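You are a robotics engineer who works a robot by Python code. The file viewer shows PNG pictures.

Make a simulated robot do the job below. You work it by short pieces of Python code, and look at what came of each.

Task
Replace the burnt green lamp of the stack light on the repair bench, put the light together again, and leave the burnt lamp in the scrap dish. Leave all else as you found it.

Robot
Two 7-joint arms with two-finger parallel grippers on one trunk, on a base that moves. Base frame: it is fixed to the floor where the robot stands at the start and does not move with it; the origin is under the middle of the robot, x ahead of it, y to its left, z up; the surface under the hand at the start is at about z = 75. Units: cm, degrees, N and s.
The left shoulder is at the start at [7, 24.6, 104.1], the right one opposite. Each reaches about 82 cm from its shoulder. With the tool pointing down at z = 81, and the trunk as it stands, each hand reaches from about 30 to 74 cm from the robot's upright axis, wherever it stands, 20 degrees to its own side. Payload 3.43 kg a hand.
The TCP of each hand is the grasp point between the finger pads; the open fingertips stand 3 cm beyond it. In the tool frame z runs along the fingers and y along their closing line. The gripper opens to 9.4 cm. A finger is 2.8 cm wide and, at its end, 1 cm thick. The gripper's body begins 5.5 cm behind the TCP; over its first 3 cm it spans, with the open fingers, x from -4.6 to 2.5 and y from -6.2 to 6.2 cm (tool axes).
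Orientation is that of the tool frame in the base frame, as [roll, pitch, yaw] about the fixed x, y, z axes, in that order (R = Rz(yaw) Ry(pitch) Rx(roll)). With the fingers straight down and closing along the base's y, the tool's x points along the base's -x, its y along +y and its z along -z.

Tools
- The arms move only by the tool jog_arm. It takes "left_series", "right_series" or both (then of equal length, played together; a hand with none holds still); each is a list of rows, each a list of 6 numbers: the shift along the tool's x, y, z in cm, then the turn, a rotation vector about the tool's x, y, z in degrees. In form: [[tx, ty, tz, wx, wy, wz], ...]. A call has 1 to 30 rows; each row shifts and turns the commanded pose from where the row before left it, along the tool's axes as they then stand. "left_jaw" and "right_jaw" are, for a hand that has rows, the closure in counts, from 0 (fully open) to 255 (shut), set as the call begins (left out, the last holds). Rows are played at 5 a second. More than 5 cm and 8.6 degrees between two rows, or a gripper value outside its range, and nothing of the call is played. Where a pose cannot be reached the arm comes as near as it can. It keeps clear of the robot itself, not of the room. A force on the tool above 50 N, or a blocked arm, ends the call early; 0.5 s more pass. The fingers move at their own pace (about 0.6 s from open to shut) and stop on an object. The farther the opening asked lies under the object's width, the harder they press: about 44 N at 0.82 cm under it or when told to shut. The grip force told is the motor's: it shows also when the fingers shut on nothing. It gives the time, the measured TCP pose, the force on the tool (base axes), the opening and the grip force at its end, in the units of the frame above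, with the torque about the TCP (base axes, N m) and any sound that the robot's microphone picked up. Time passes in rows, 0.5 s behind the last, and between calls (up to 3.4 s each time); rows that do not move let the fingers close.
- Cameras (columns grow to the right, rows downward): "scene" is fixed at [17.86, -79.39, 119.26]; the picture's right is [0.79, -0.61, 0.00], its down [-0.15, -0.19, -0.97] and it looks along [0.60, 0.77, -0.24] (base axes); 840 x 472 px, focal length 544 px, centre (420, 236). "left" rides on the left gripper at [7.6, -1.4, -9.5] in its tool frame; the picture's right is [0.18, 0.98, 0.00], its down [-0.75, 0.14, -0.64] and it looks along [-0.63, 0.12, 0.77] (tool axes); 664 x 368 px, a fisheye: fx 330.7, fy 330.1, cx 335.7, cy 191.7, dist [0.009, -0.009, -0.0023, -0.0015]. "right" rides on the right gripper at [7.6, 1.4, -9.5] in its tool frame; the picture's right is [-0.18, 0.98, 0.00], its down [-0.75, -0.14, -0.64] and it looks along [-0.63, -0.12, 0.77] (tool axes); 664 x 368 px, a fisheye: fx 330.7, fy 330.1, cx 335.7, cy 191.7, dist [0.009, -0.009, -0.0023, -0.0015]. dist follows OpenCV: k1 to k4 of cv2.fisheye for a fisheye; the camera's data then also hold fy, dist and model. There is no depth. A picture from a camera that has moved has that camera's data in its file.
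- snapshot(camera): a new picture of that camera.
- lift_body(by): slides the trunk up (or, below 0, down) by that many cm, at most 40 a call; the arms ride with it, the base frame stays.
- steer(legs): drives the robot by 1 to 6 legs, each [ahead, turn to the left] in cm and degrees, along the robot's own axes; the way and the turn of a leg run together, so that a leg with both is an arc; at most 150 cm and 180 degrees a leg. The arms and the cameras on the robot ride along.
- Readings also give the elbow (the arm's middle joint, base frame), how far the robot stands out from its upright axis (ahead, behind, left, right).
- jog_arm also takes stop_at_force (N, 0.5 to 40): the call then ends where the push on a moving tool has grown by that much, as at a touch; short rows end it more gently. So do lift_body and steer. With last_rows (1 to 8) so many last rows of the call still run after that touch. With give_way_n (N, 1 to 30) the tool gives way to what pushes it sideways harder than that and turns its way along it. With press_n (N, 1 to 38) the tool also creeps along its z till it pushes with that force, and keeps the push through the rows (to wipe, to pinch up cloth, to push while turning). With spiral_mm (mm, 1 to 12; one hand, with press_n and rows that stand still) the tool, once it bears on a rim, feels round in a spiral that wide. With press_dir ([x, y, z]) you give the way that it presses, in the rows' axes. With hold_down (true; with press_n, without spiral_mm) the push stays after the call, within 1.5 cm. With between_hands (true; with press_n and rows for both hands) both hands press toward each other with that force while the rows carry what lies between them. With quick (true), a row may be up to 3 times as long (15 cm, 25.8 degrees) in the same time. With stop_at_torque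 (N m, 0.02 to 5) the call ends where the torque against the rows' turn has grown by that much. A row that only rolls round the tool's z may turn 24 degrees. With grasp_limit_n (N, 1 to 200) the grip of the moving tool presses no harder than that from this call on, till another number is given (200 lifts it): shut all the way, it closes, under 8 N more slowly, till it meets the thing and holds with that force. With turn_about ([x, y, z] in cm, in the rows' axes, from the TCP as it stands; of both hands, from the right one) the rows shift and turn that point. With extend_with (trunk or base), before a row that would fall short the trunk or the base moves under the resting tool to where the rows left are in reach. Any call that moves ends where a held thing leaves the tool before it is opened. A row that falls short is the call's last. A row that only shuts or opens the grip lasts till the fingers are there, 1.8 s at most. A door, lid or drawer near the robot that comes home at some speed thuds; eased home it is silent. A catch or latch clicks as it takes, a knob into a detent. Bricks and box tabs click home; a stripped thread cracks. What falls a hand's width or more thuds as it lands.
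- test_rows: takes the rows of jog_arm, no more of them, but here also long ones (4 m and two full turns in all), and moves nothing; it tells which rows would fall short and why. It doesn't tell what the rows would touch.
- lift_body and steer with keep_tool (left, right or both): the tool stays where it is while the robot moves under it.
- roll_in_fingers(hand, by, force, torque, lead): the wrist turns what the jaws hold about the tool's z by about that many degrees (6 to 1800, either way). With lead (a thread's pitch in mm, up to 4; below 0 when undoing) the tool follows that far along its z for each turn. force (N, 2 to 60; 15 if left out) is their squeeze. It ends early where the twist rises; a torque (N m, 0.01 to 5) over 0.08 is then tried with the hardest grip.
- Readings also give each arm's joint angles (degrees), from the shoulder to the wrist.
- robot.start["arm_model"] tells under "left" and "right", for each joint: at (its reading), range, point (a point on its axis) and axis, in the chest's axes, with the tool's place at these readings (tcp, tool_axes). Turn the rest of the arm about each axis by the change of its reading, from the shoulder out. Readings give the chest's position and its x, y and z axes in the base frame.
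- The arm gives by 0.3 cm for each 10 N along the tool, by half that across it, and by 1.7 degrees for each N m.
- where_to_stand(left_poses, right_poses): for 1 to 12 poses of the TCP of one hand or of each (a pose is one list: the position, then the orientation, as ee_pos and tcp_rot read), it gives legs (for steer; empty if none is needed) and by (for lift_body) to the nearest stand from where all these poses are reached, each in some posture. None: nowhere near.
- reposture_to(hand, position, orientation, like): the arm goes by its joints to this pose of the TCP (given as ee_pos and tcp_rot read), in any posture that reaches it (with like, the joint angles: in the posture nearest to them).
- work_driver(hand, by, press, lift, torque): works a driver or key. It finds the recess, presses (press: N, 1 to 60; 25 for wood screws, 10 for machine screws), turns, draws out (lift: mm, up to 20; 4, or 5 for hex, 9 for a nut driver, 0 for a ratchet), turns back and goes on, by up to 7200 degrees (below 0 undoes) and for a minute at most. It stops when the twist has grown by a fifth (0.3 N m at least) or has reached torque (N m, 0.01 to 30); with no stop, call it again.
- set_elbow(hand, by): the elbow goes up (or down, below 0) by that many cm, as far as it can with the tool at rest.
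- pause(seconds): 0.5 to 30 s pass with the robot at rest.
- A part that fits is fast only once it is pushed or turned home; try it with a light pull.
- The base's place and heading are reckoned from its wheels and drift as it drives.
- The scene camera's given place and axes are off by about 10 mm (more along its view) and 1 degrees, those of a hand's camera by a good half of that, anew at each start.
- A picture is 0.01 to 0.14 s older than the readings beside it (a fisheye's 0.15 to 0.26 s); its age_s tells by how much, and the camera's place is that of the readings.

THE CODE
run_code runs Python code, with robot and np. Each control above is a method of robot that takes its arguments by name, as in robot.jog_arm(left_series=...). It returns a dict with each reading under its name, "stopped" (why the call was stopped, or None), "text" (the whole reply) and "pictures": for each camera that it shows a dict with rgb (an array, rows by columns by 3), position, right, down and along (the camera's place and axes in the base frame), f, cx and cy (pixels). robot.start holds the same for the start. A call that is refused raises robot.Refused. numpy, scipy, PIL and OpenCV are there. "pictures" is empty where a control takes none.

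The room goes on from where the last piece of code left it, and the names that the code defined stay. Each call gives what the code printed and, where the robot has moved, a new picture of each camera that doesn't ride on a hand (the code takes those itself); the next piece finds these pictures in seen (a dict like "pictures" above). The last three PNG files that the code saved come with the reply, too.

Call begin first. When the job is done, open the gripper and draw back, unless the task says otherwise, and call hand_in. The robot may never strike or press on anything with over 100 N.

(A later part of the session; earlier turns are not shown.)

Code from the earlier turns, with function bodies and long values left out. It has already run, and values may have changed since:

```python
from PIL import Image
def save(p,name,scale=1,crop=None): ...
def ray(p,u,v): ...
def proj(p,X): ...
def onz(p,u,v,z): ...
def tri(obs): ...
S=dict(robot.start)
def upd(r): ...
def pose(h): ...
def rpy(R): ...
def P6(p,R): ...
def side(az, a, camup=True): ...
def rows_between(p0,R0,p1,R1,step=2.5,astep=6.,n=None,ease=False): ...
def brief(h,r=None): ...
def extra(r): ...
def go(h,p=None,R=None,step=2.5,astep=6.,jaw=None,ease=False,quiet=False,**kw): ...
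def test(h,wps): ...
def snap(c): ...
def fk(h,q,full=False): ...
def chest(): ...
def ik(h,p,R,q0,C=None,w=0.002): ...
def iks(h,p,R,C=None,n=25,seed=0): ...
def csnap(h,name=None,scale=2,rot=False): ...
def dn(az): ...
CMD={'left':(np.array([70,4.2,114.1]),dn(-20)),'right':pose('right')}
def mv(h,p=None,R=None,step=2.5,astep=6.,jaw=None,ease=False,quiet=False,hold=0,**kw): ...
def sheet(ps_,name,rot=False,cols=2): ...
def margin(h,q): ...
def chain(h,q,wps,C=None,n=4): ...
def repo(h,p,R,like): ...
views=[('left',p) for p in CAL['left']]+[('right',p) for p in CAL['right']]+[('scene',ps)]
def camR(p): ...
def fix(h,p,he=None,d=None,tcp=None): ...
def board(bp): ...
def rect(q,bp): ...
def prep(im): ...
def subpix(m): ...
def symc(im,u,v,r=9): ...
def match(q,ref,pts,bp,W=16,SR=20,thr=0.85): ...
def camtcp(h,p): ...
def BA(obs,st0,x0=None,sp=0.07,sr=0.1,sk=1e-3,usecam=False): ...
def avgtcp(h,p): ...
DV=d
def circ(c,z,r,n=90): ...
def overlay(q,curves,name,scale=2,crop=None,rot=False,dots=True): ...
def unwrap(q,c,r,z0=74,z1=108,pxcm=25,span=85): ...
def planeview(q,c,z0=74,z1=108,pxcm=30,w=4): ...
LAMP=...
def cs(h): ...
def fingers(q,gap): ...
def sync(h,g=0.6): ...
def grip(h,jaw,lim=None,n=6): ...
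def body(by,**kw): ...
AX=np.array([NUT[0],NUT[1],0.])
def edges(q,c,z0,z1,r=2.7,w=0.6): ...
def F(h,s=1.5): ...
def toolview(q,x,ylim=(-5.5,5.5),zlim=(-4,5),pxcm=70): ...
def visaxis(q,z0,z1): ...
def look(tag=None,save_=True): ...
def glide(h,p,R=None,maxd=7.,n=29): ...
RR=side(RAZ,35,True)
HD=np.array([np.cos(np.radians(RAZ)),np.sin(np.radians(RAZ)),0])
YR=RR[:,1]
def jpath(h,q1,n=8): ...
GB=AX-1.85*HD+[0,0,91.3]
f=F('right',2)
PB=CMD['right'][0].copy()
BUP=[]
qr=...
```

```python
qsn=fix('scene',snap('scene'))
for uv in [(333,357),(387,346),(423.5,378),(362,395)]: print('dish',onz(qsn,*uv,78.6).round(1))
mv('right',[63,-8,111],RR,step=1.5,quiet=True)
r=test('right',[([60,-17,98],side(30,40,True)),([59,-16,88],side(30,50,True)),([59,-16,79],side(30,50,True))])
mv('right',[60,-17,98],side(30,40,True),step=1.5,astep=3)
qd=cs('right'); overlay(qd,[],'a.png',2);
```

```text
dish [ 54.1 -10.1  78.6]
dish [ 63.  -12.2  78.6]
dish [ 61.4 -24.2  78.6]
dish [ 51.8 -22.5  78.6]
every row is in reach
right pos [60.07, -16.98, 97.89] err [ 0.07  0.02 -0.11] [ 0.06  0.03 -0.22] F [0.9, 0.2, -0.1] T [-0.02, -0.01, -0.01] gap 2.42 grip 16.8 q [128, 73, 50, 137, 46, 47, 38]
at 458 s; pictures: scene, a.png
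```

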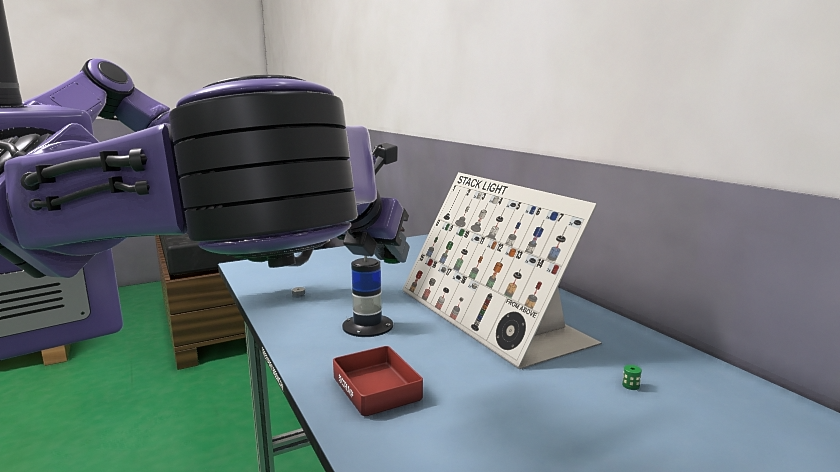

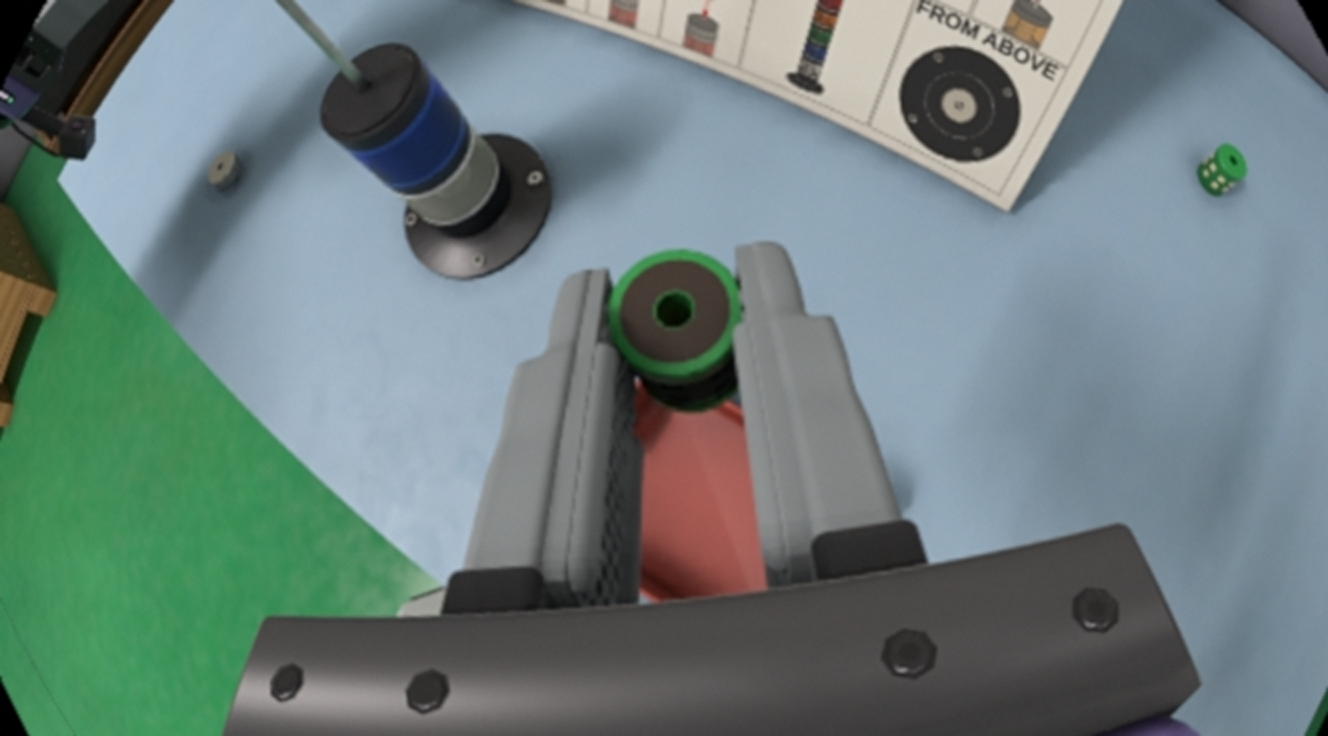

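```python
v3,v4,v5=[fix(*views[i],d=DV[i]) for i in (3,4,5)]
U=lambda q,u,v:(q,663-u,367-v)
print(tri([(qsn,333,357),U(v3,461,318),U(v4,1075-664,243)]))
print(tri([(qsn,387,346),U(v3,412,286),U(v5,449,701-368)]))
print(tri([(qsn,423.5,378),U(v4,1010-664,172),U(v5,514,653-368)]))
print(tri([(qsn,362,395),U(v3,497,258),U(v4,1066-664,172),U(v5,548,700-368)]))
```

```text
(array([54.51, -9.07, 78.04]), [0.08, 0.25, 0.28])
(array([ 63.45, -10.82,  77.84]), [0.43, 0.12, 0.41])
(array([ 61.41, -23.82,  78.37]), [0.19, 0.19, 0.34])
(array([ 51.84, -22.09,  78.36]), [0.16, 0.35, 0.26, 0.06])
at 458 s; pictures: none, as the robot has not moved
```

```python
RD=side(38,44,True); hd=np.array([np.cos(np.radians(38)),np.sin(np.radians(38)),0])
PD=np.array([57.9,-16.2,0])-1.4*hd
test('right',[(PD+[0,0,90],RD),(PD+[0,0,84],RD),(PD+[0,0,78.5],RD)])
r=mv('right',PD+[0,0,84],RD,step=1.2,astep=2)
qd=sync('right'); overlay(qd,[],'a.png',2)
if not r['bad']:
    mv('right',PD+[0,0,80.2],RD,step=0.4,stop_at_force=2.5)
    qd=cs('right'); overlay(qd,[],'b.png',2);
```

```text
every row is in reach
right pos [56.78, -16.98, 83.82] err [-0.02  0.08 -0.18] [-0.16 -0.13  0.18] F [-0.4, 0.0, 0.0] T [0.0, 0.01, 0.0] gap 2.42 grip 16.2 q [109, 70, 43, 134, 22, 34, 49]
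sync right [ 0.    0.08 -0.14] [-0.26 -0.05  0.08]
right pos [56.74, -17.05, 80.02] err [-0.06  0.01 -0.18] [ 0.08 -0.32  0.06] F [0.6, 0.2, -1.0] T [-0.01, 0.01, -0.01] gap 2.42 grip 16.3 q [99, 68, 46, 130, 11, 31, 58]
at 464 s; pictures: scene, a.png, b.png
```

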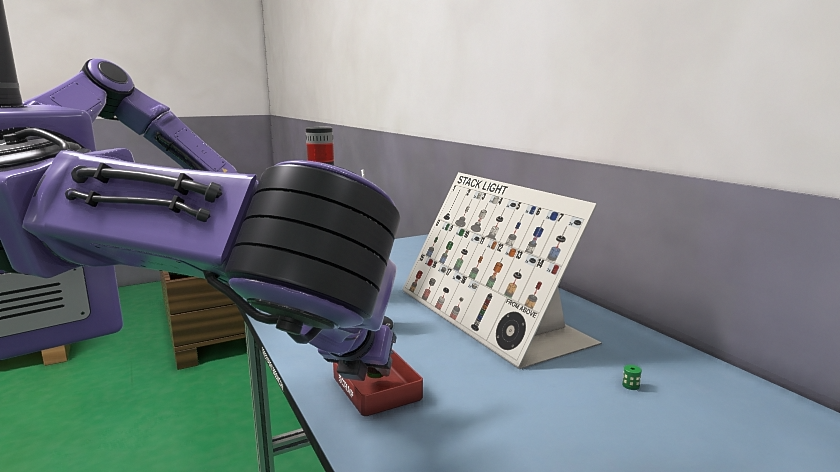

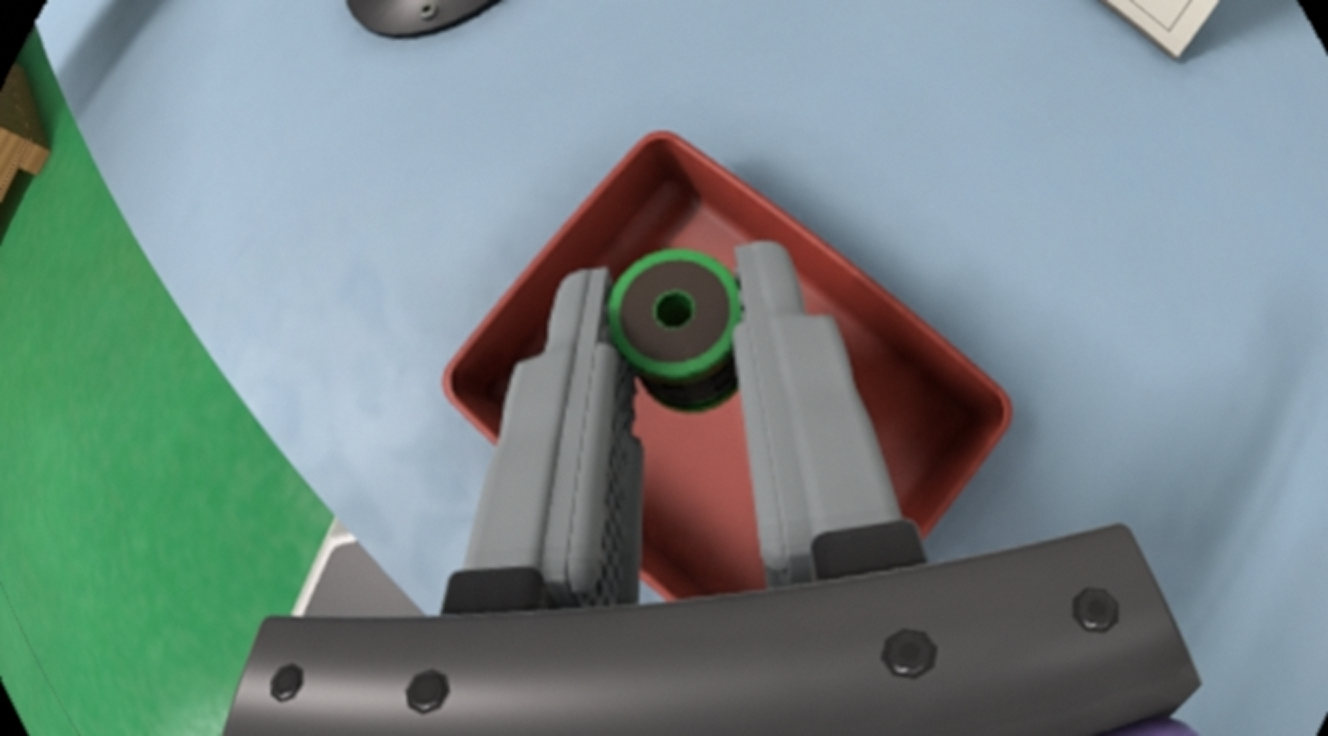

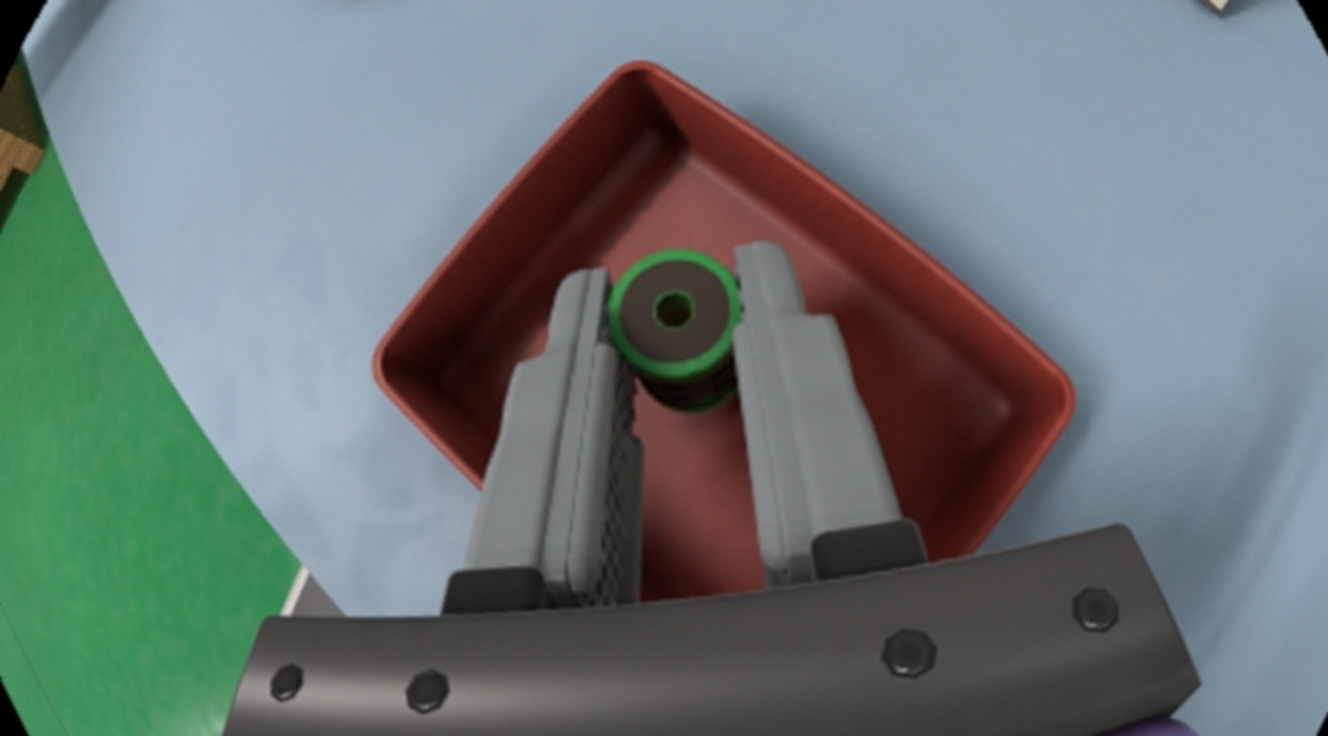

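```python
r=mv('right',PD+[0,0,78.3],RD,step=0.1,stop_at_force=2.5)
print(S['right_ee_pos'])
if r['stopped'] and S['right_ee_pos'][2]<79.4:
    grip('right',150,None,6)
    qd=cs('right'); overlay(qd,[],'a.png',2)
    mv('right',CMD['right'][0]+[0,0,5],RD,step=0.5)
    qd=cs('right'); overlay(qd,[],'b.png',2)
```

```text
> right joints allow a turn about the tool's z of: [170.0, -310.0]
   > stopped in row 17 (right hand): the force on the tool changed by as much as was asked; the commanded pose now lies on the row's line, as far along as the tool got
right pos [56.87, -17.03, 78.78] err [0. 0. 0.] [0. 0. 0.] F [0.1, -0.5, 1.5] T [0.01, 0.0, 0.0] gap 2.42 grip 16.1 q [95, 68, 48, 128, 8, 31, 60]
[56.87, -17.03, 78.78]
   > right joints allow a turn about the tool's z of: [170.0, -310.0]
right pos [56.89, -17.02, 78.76] rot [179.8, -46.3, 38.2] F [0.7, -0.3, 0.1] T [0.01, -0.01, 0.05] gap 3.84 grip 0.1 | stopped: None
right pos [56.82, -17.06, 83.77] err [-0.05 -0.03 -0.01] [0.17 0.01 0.14] F [0.5, -0.1, 0.6] T [0.01, 0.06, 0.02] gap 3.84 grip 0.1 q [109, 70, 43, 134, 23, 33, 49]
at 473 s; pictures: scene, a.png, b.png
```

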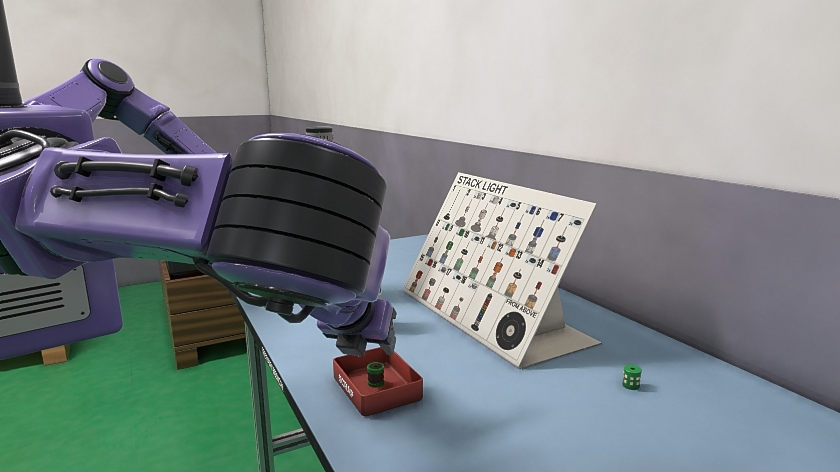

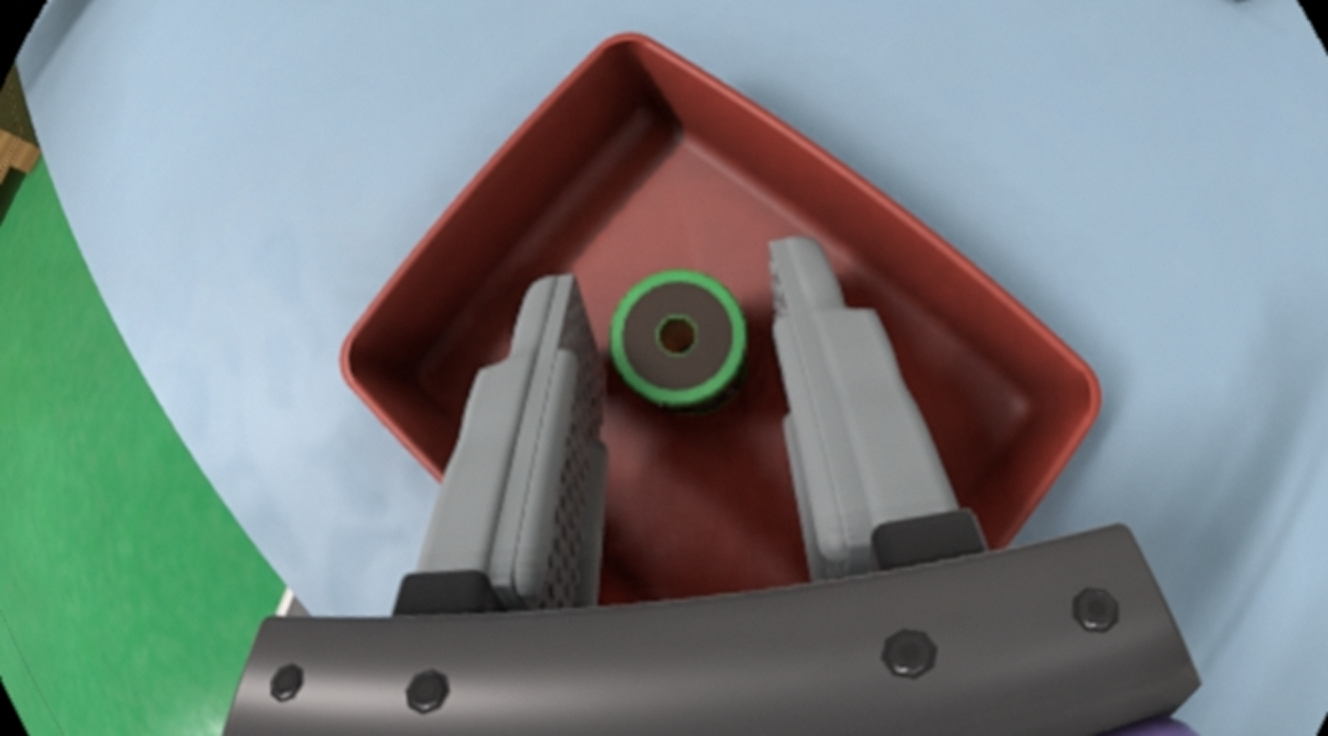

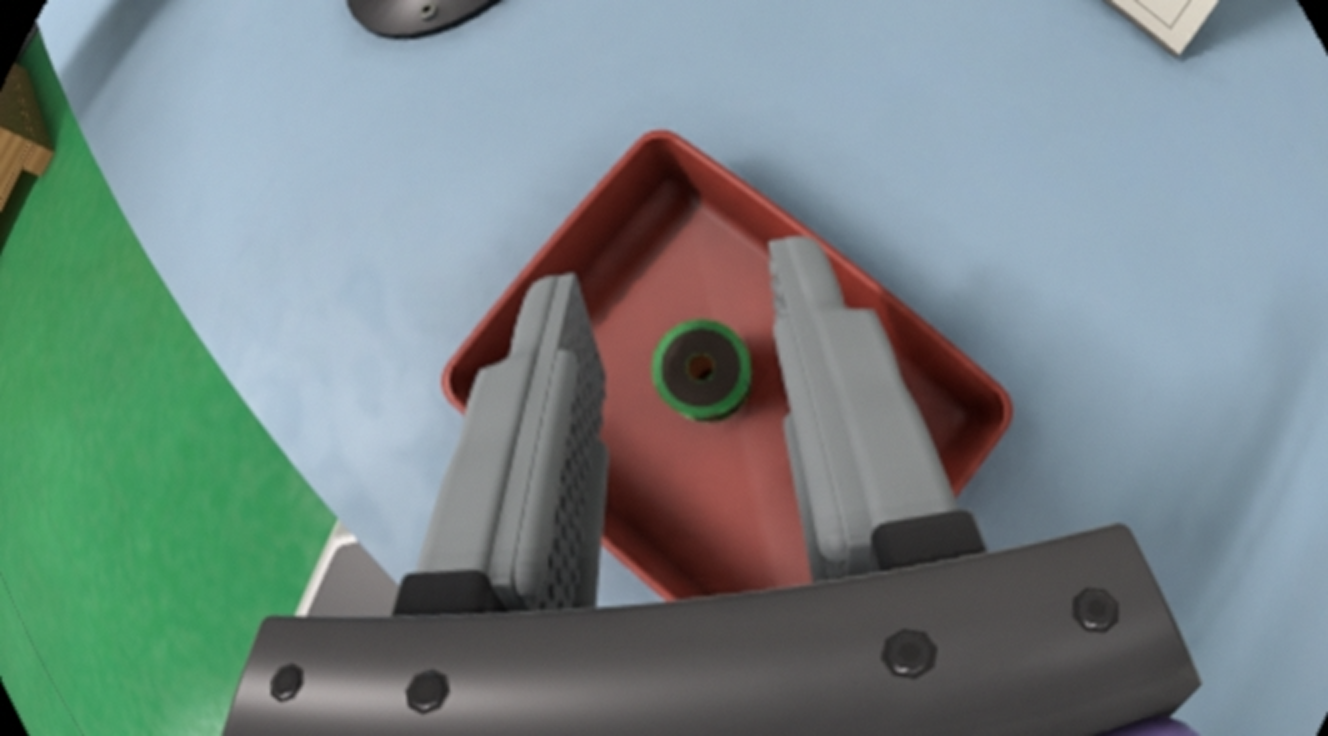

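```python
NAZ=-8; RN=side(NAZ,35,True); hn=np.array([np.cos(np.radians(NAZ)),np.sin(np.radians(NAZ)),0]); YN=RN[:,1]
LP=np.array([LAMP[0],LAMP[1],0]); GN=LP-1.8*hn+[0,0,78.3]
wps=[([62,-26,88],side(28,42,True)),([74,-40,87],side(5,38,True)),(GN-2*hn+[0,0,5],RN)]
r=test('right',wps+[(GN,RN)])
if 'every row is in reach' in r['text']:
    for p,R in wps:
        r=mv('right',p,R,step=1.5,astep=3,jaw=120)
        if r['bad']: break
qn=sync('right',0.7); overlay(qn,[circ(LP,78,1.3,40),circ(LP,75,1.3,40)],'a.png',2);
```

```text
every row is in reach
right pos [62.06, -25.81, 87.96] err [ 0.06  0.19 -0.04] [0.2  0.33 0.07] F [0.1, -0.2, 0.8] T [-0.02, -0.01, -0.03] gap 4.95 grip 0.1 q [124, 82, 36, 128, 46, 32, 28]
right pos [73.8, -40.04, 86.8] err [-0.2  -0.04 -0.2 ] [0.41 0.34 0.25] F [-0.6, 0.0, -0.1] T [-0.01, 0.03, 0.01] gap 4.95 grip 0.1 q [114, 71, 43, 100, 41, 24, 52]
right pos [85.38, -40.42, 83.07] err [-0.18 -0.05 -0.23] [ 0.07  0.5  -0.  ] F [-0.2, 0.7, -0.3] T [-0.01, 0.0, -0.03] gap 4.95 grip 0.1 q [93, 46, 55, 67, 34, 24, 73]
sync right [-0.15 -0.04 -0.21] [0.1  0.49 0.04]
at 482 s; pictures: scene, a.png
```

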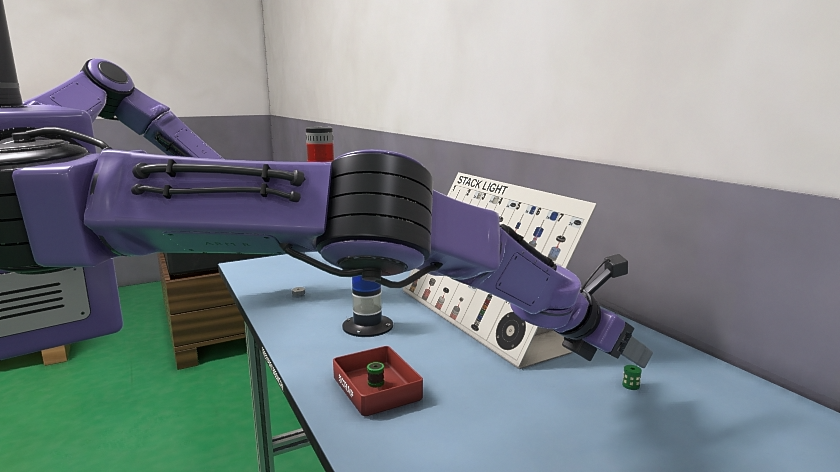

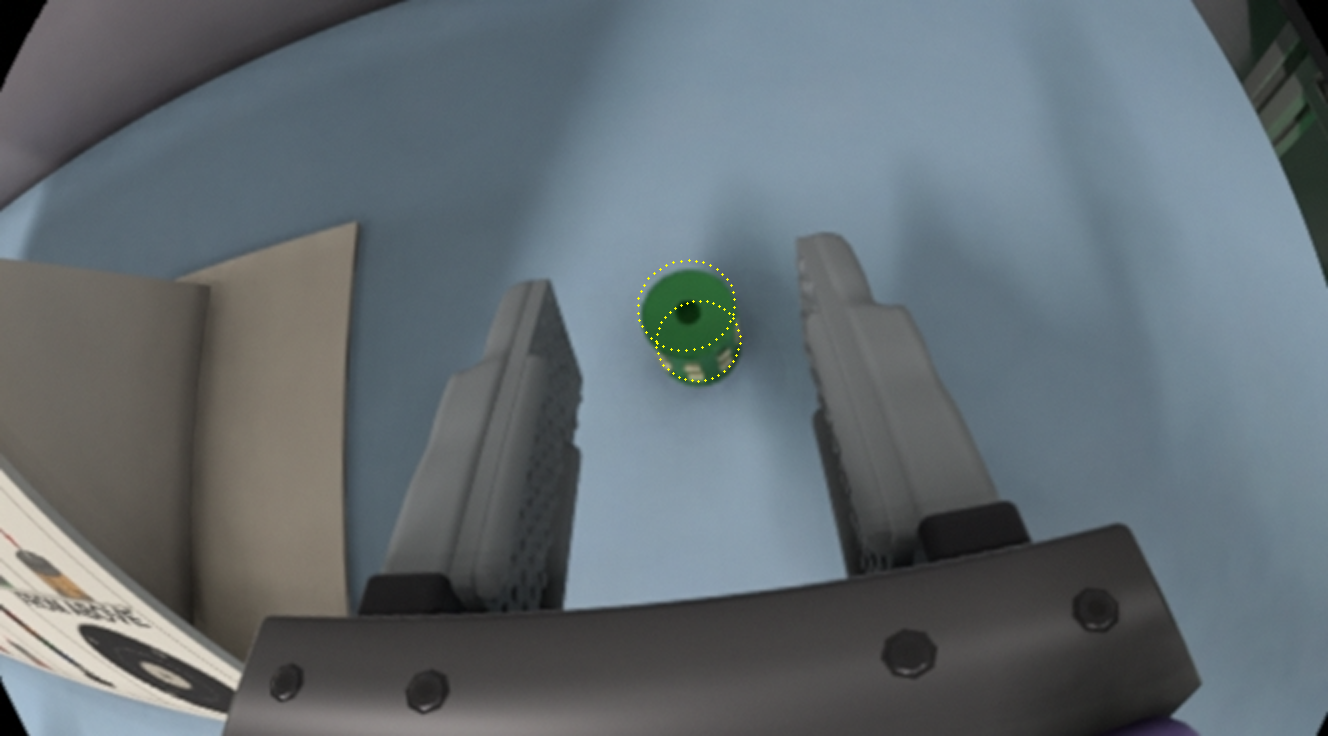

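```python
def darkc(q,u,v,r=9,thr=None):
    g=q['rgb'][...,1].astype(float); y,x=np.mgrid[:g.shape[0],:g.shape[1]]
    for _ in range(3):
        m=(x-u)**2+(y-v)**2<r*r; lo,hi=np.percentile(g[m],[3,90]); w=np.clip((hi-g)/(hi-lo)-0.3,0,0.4)*m
        u,v=(w*x).sum()/w.sum(),(w*y).sum()/w.sum()
    return u,v
uv=darkc(qn,344,156); LP=onz(qn,*uv,77.95)*[1,1,0]; print(uv,LP)
GN=LP-1.8*hn+[0,0,78.3]
mv('right',GN+[0,0,1.5],RN,step=0.7); qn=sync('right',0.6)
mv('right',GN,RN,step=0.2,stop_at_force=3)
qn=cs('right'); u0=proj(qn,LP+[0,0,77.95])[0]; uv=darkc(qn,*u0,13); L2=onz(qn,*uv,77.95)
print(L2,(L2-qn['tcp'][0])@hn,(L2-qn['tcp'][0])@YN,qn['tcp'][0],S['right_mean force'])
overlay(qn,[circ(L2,77.95,1.3,40),circ(L2,75,1.3,40)],'a.png',4,(240,60,460,260));
```

```text
(np.float64(343.4752873158006), np.float64(155.79827963054362)) [ 89.10297834 -40.88958819   0.        ]
right pos [87.34, -40.52, 79.84] err [0.02 0.12 0.04] [-0.27  0.14  0.09] F [-0.9, -0.4, -1.5] T [-0.01, 0.02, 0.0] gap 4.95 grip 0.0 q [86, 39, 56, 55, 36, 19, 75]
sync right [ 0.06  0.1  -0.05] [-0.24  0.12  0.08]
right pos [87.31, -40.72, 78.34] err [-0.01 -0.08  0.04] [ 0.21 -0.13  0.03] F [-0.4, -0.9, 0.7] T [0.01, -0.01, -0.01] gap 4.95 grip 0.1 q [83, 38, 58, 52, 33, 17, 78]
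[ 89.22529887 -40.96308698  77.95      ] 1.8681557140743483 -0.028059371872380806 [ 87.37141881 -40.73087626  78.37906598] [-0.05, -0.2, -0.17]
at 486 s; pictures: scene, a.png
```

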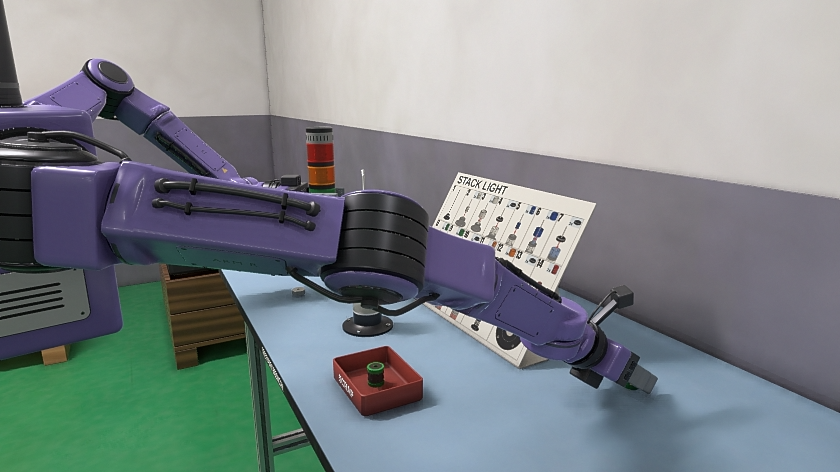

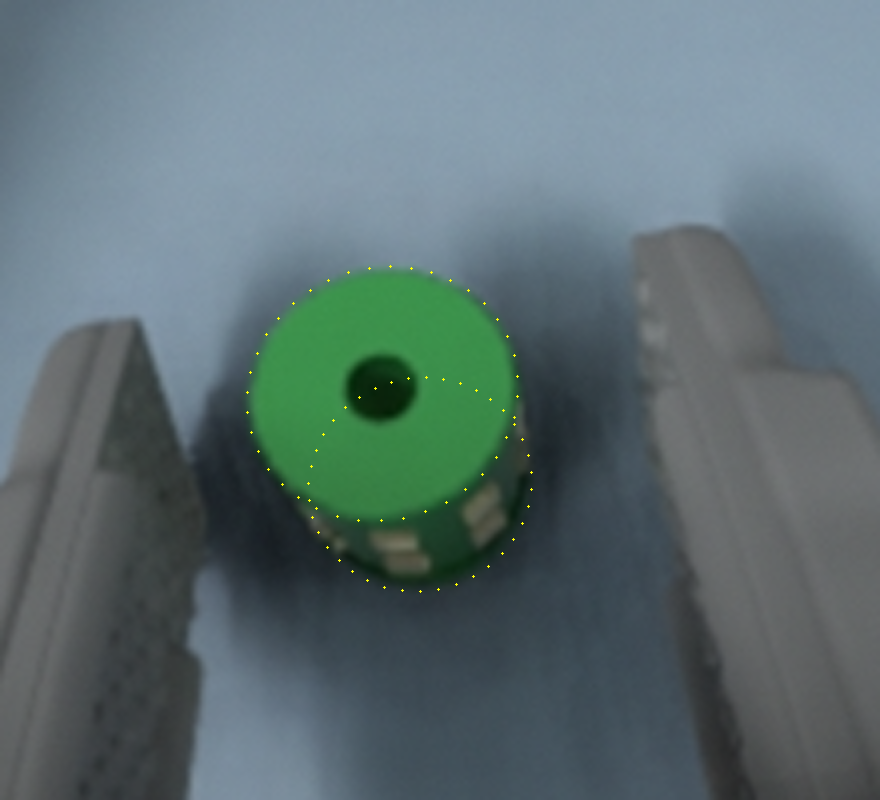

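```python
mv('right',GN-[0,0,0.17],RN,step=0.1,stop_at_force=3)
qn0=cs('right')
grip('right',255,7,18); grip('right',255,20,6)
qn=cs('right'); NG=qn; print(qn['tcp'][0],S['right_mean force'])
mv('right',CMD['right'][0]+[0,0,5],RN,step=0.6); qn2=cs('right')
Image.fromarray(np.hstack([overlay(q,[],None,4,(280,100,410,230)) for q in (qn0,qn,qn2)])).save('a.png')
```

```text
right pos [87.4, -40.68, 78.17] err [ 0.08 -0.04  0.04] [ 0.23 -0.03  0.03] F [-0.1, -0.5, 1.0] T [-0.01, 0.01, -0.02] gap 4.95 grip 0.0 q [83, 38, 58, 52, 33, 17, 78]
   > right joints allow a turn about the tool's z of: [160.0, -360.0]
right pos [87.44, -40.66, 78.23] rot [-179.8, -55.0, -8.0] F [0.2, 0.2, 1.3] T [-0.04, -0.02, 0.0] gap 2.53 grip 8.9 | stopped: None
   > right joints allow a turn about the tool's z of: [160.0, -360.0]
right pos [87.41, -40.68, 78.2] rot [-179.8, -55.0, -8.0] F [-0.1, 0.4, 0.5] T [0.0, -0.01, -0.03] gap 2.48 grip 20.3 | stopped: None
[ 87.35942912 -40.74322343  78.19171285] [0.29, 0.17, 1.1]
right pos [87.4, -40.74, 83.22] err [ 0.08 -0.1   0.09] [ 0.11 -0.02  0.16] F [-0.6, 0.5, 0.4] T [-0.02, -0.02, 0.03] gap 2.48 grip 21.0 q [92, 41, 53, 59, 41, 20, 71]
at 498 s; pictures: scene, a.png
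```

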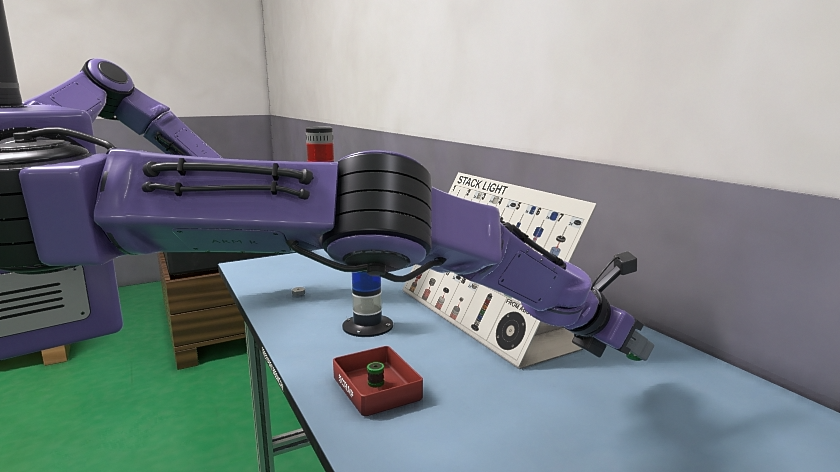

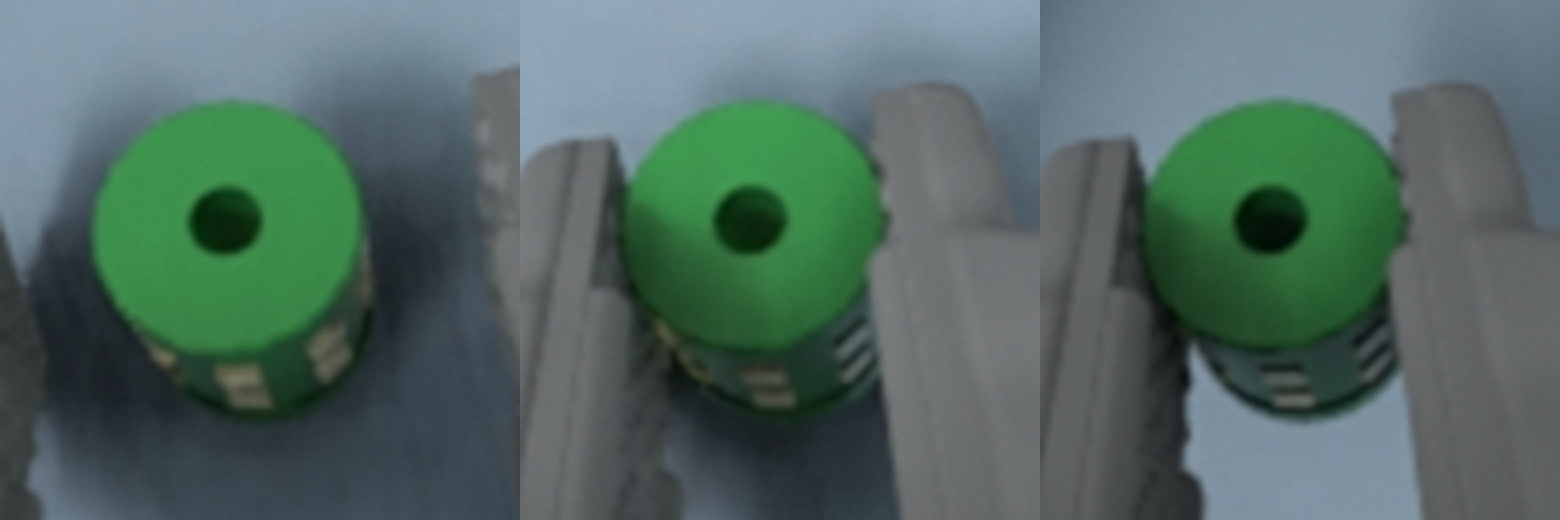

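```python
uv=darkc(NG,280+230/4,100+219/4,13); L3=onz(NG,*uv,77.97); t,R=NG['tcp']
LLOC=R.T@(L3-t); LAXL=R.T@np.array([0,0,1.]); print(uv,LLOC,LAXL,(L3-t)@hn,(L3-t)@YN)
def lamp_tcp(top,R=RR): return np.array(top)-R@LLOC
T0=lamp_tcp(AX+[0,0,105.85+3+1.5]); print(T0)
wps=[([78,-41,92],side(-2,35,True)),([68,-26,108],side(22,35,True)),(T0-8*HD+[0,0,1],RR),(T0-2.2*HD,RR)]
r=test('right',wps)
if 'every row is in reach' in r['text']:
    for p,R in wps:
        r=mv('right',p,R,step=1.5,astep=3)
        if r['bad']: break
qn=sync('right',0.6); overlay(qn,[circ(AX,105.85,0.22,12)],'a.png',5,(270,80,430,240));
```

```text
(np.float64(336.7462625871418), np.float64(155.18219403563128)) [0.86838575 0.08411561 1.62776001] [ 0.81940584 -0.0027254  -0.57320733] 1.8317426288874086 0.07958808542128766
[ 67.62141266   2.51685926 110.57230482]
every row is in reach
right pos [78.03, -41.05, 92.11] err [ 0.03 -0.05  0.11] [-0.01 -0.3   0.  ] F [-0.4, -0.4, 0.0] T [0.04, 0.04, -0.02] gap 2.48 grip 20.5 q [115, 66, 46, 94, 39, 30, 57]
right pos [67.71, -26.28, 107.94] err [-0.29 -0.28 -0.06] [-0.07 -0.14  0.04] F [0.4, 0.2, 0.1] T [-0.01, 0.01, 0.02] gap 2.48 grip 20.3 q [143, 75, 48, 121, 69, 48, 18]
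right pos [61.31, -2.65, 111.97] err [-0.18 -0.02  0.4 ] [ 0.04 -0.23  0.04] F [0.3, 1.0, 0.9] T [0.0, 0.01, -0.02] gap 2.48 grip 20.4 q [137, 45, 64, 124, 70, 44, 41]
right pos [65.87, 1.03, 110.78] err [-0.07 -0.07  0.21] [ 0.02 -0.11  0.02] F [0.0, 0.1, -0.3] T [-0.01, 0.0, -0.01] gap 2.48 grip 20.5 q [131, 34, 65, 112, 70, 40, 42]
sync right [-0.07 -0.12  0.21] [ 0.03 -0.14  0.02]
at 510 s; pictures: scene, a.png
```

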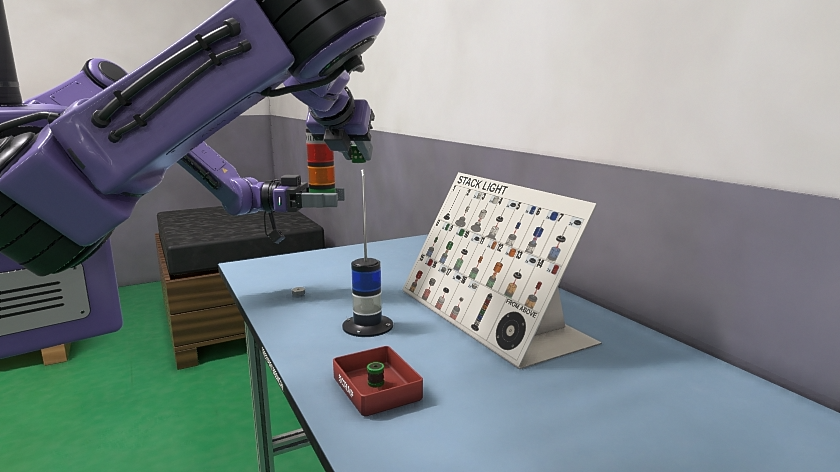

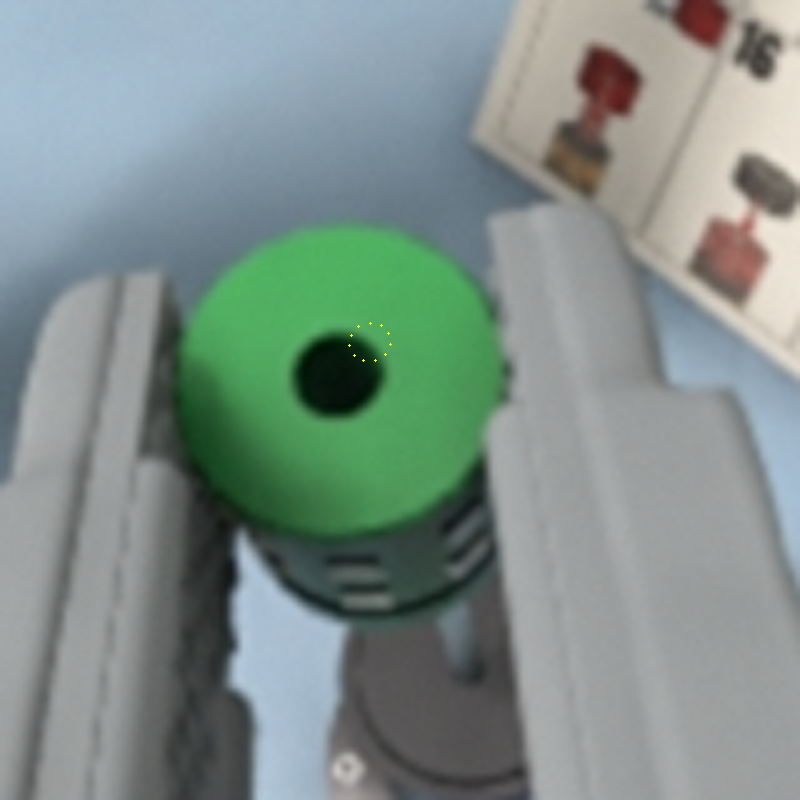

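```python
T1=lamp_tcp(AX+[0,0,105.85+3+0.5])
mv('right',T1+[0,0,0.6],RR,step=0.4); sync('right',0.6)
mv('right',T1,RR,step=0.2,hold=2); qn=cs('right'); ql=cs('left'); qs_=fix('scene',snap('scene'))
t,R=qn['tcp']; top=t+R@LLOC; bot=top-3*R@LAXL; print(top,bot,bot-AX)
def zoomat(q,X,w=30,sc=10,curves=(),rot=False):
    u,v=proj(q,X)[0].round().astype(int); return overlay(q,curves,None,sc,(max(u-w,0),max(v-w,0),max(u-w,0)+2*w,max(v-w,0)+2*w),rot)
line=[np.array([[AX[0],AX[1],z] for z in np.arange(102,110,0.25)])]
Image.fromarray(np.hstack([zoomat(ql,AX+[0,0,106.5],36,10,line,True),zoomat(qs_,AX+[0,0,106.5],20,18,line)])).save('a.png')
Image.fromarray(np.hstack([overlay(q,[circ(AX,88.2,0.3,12)],None,4,(280,100,410,260)) for q in (BUP[3],qn,BUP[4])])).save('b.png')
print([ (q['tcp'][0]).round(2) for q in BUP],t)
```

```text
right pos [67.57, 2.41, 110.26] err [-0.05 -0.11  0.09] [ 0.02 -0.11  0.02] F [-0.3, 0.3, -1.0] T [-0.01, -0.04, -0.01] gap 2.48 grip 19.8 q [129, 31, 66, 108, 70, 40, 42]
sync right [-0.03 -0.09  0.11] [ 0.03 -0.17  0.03]
right pos [67.56, 2.51, 109.71] err [-0.06 -0.01  0.14] [ 0.09 -0.19  0.12] F [0.3, -0.7, -1.0] T [0.0, 0.02, 0.03] gap 2.48 grip 20.4 q [129, 31, 65, 108, 68, 39, 43]
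[ 69.05082079   3.59702791 109.4802763 ] [ 69.06025679   3.59285958 106.48029404] [ -0.01821064  -0.03680867 106.48029404]
[array([67.64,  2.52, 94.35]), array([67.61,  2.52, 99.26]), array([ 67.62,   2.59, 104.29]), array([ 67.58,   2.61, 107.77]), array([ 67.65,   2.67, 110.81])] [ 67.59610336   2.4804511  109.69896629]
at 515 s; pictures: scene, a.png, b.png
```

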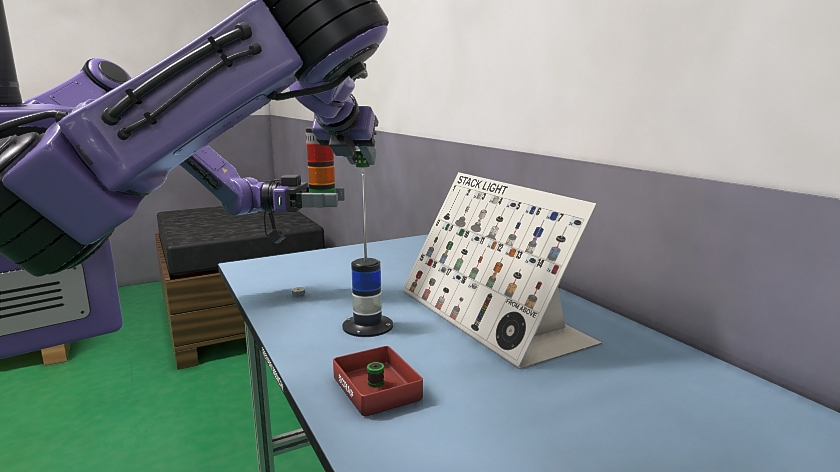

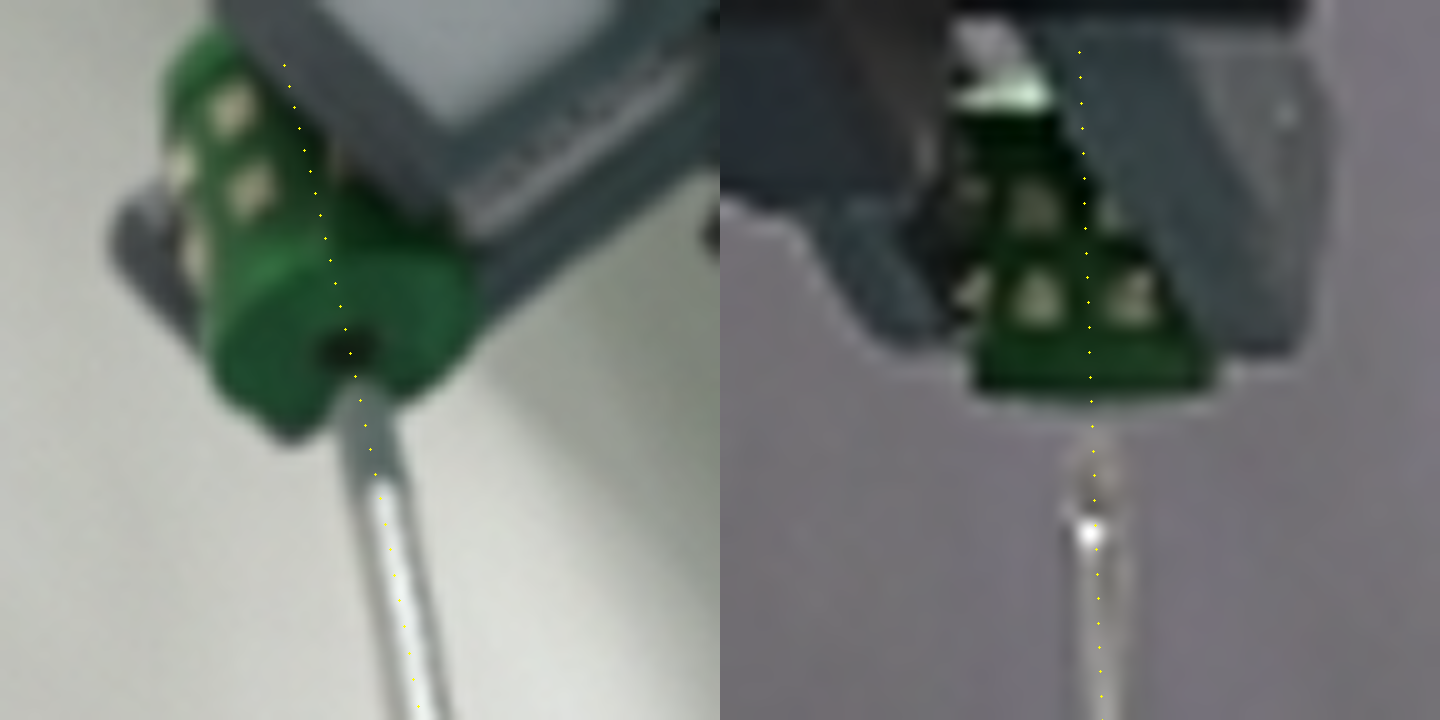

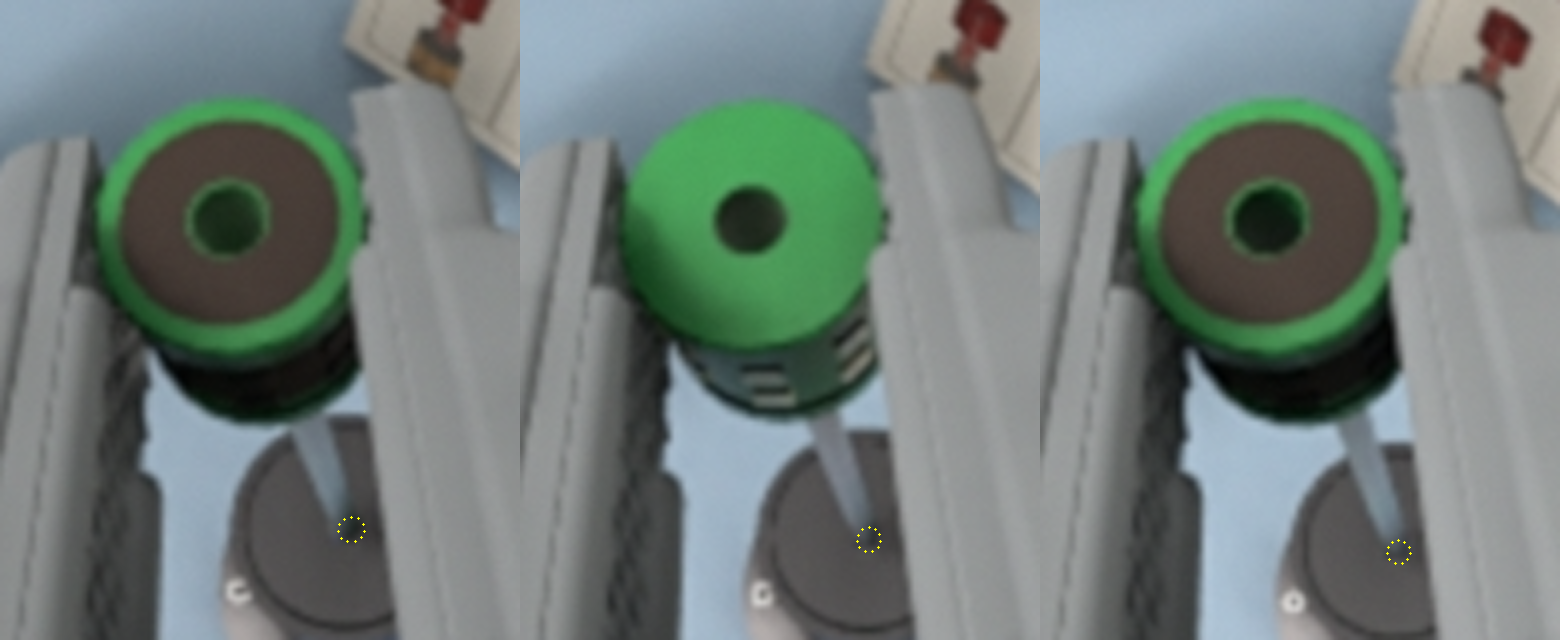

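```python
r=mv('right',T1-[0,0,2.5],RR,step=0.1,stop_at_force=3)
qn=cs('right'); ql=cs('left'); print(S['right_mean force'],qn['tcp'][0])
Image.fromarray(np.hstack([zoomat(ql,AX+[0,0,105.5],40,8,(),True),overlay(qn,[],None,4,(280,100,410,260))])).save('a.png')
```

```text
right pos [67.61, 2.4, 107.28] err [-0.01 -0.12  0.21] [ 0.09 -0.19  0.12] F [-0.8, -0.7, 0.6] T [-0.03, 0.04, 0.0] gap 2.48 grip 20.7 q [126, 30, 64, 109, 63, 38, 48]
[-0.85, -0.55, 0.09] [ 67.60784231   2.44908445 107.26660274]
at 521 s; pictures: scene, a.png
```

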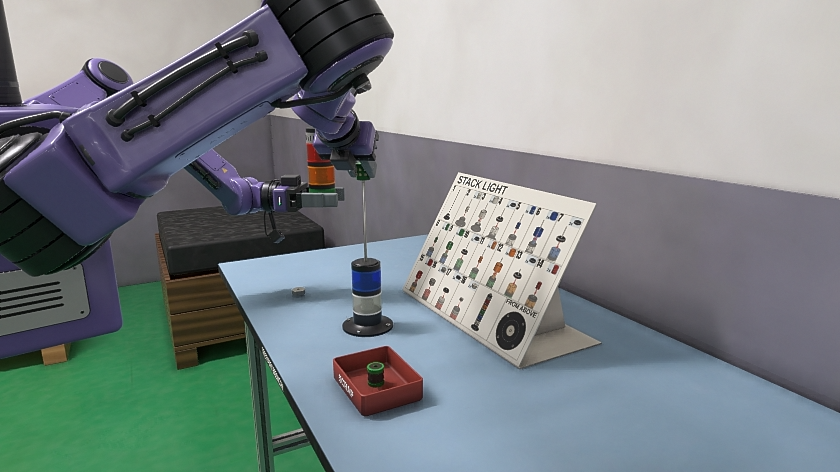

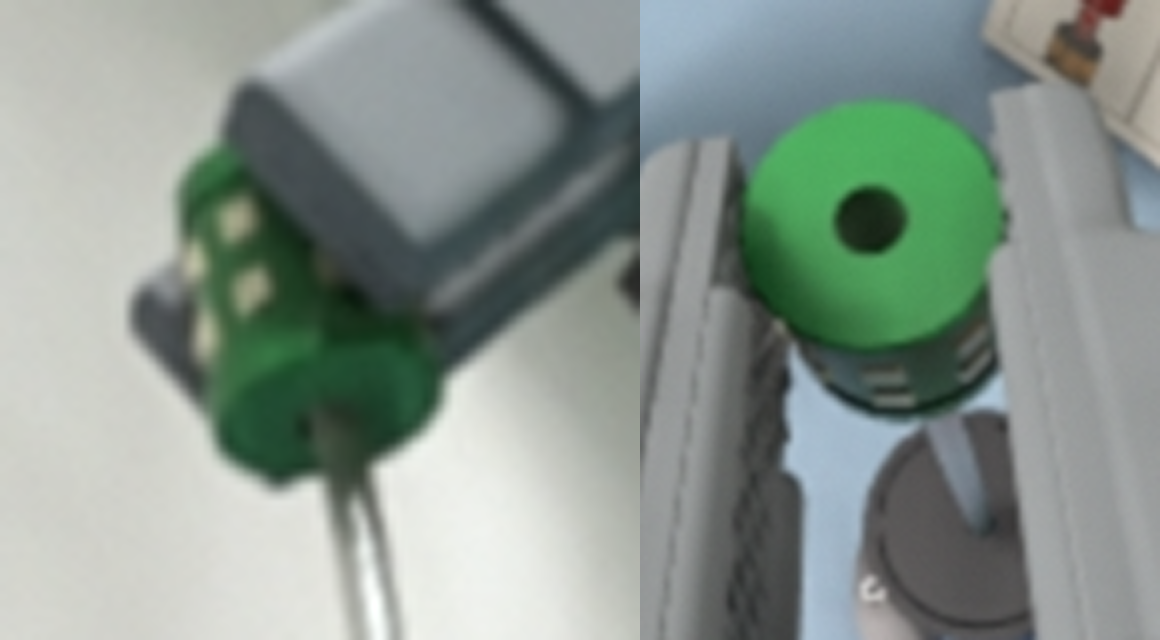

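```python
P=CMD['right'][0]+[-0.04,-0.03,0]
for z in (102,97,92.3):
    r=mv('right',[P[0],P[1],z],RR,step=0.3,stop_at_force=6)
    f=F('right',1); print(f)
    if r['bad']: break
    P[:2]+=np.clip(f[:2]*0.02,-0.05,0.05)
if not r['bad']:
    r=mv('right',[P[0],P[1],90.8],RR,step=0.08,stop_at_force=3)
qn=cs('right'); print(qn['tcp'][0],S['right_mean force']); overlay(qn,[circ(AX,91.2,1.3,40)],'a.png',4,(240,60,460,260));
```

```text
right pos [67.59, 2.5, 101.95] err [ 0.01  0.01 -0.05] [ 0.08 -0.19  0.02] F [0.4, -0.1, -0.6] T [0.0, 0.0, 0.0] gap 2.48 grip 20.1 q [120, 30, 62, 111, 49, 37, 58]
[ 0.24 -0.3  -0.2 ]
right pos [67.56, 2.5, 96.96] err [-0.03  0.02 -0.04] [ 0.13 -0.15  0.1 ] F [-0.1, 0.3, 0.6] T [0.0, 0.01, 0.04] gap 2.48 grip 20.1 q [113, 30, 62, 111, 36, 37, 64]
[-0.3   0.09 -0.31]
right pos [67.58, 2.57, 92.37] err [-0.    0.09  0.07] [ 0.06 -0.08  0.2 ] F [-1.9, -2.0, 0.4] T [-0.04, 0.03, 0.01] gap 2.48 grip 20.5 q [105, 30, 62, 109, 26, 38, 69]
[-1.75 -2.1   0.52]
   > right joints allow a turn about the tool's z of: [190.0, -200.0]
   > stopped in row 13 (right hand): the force on the tool changed by as much as was asked; the commanded pose now lies on the row's line, as far along as the tool got
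right pos [67.5, 2.62, 91.58] err [0. 0. 0.] [0. 0. 0.] F [0.0, -1.1, 1.8] T [-0.04, -0.01, -0.02] gap 2.48 grip 20.3 q [104, 30, 62, 109, 24, 38, 69]
[67.54609475  2.58009924 91.53170398] [-0.03, -0.25, 1.45]
at 539 s; pictures: scene, a.png
```

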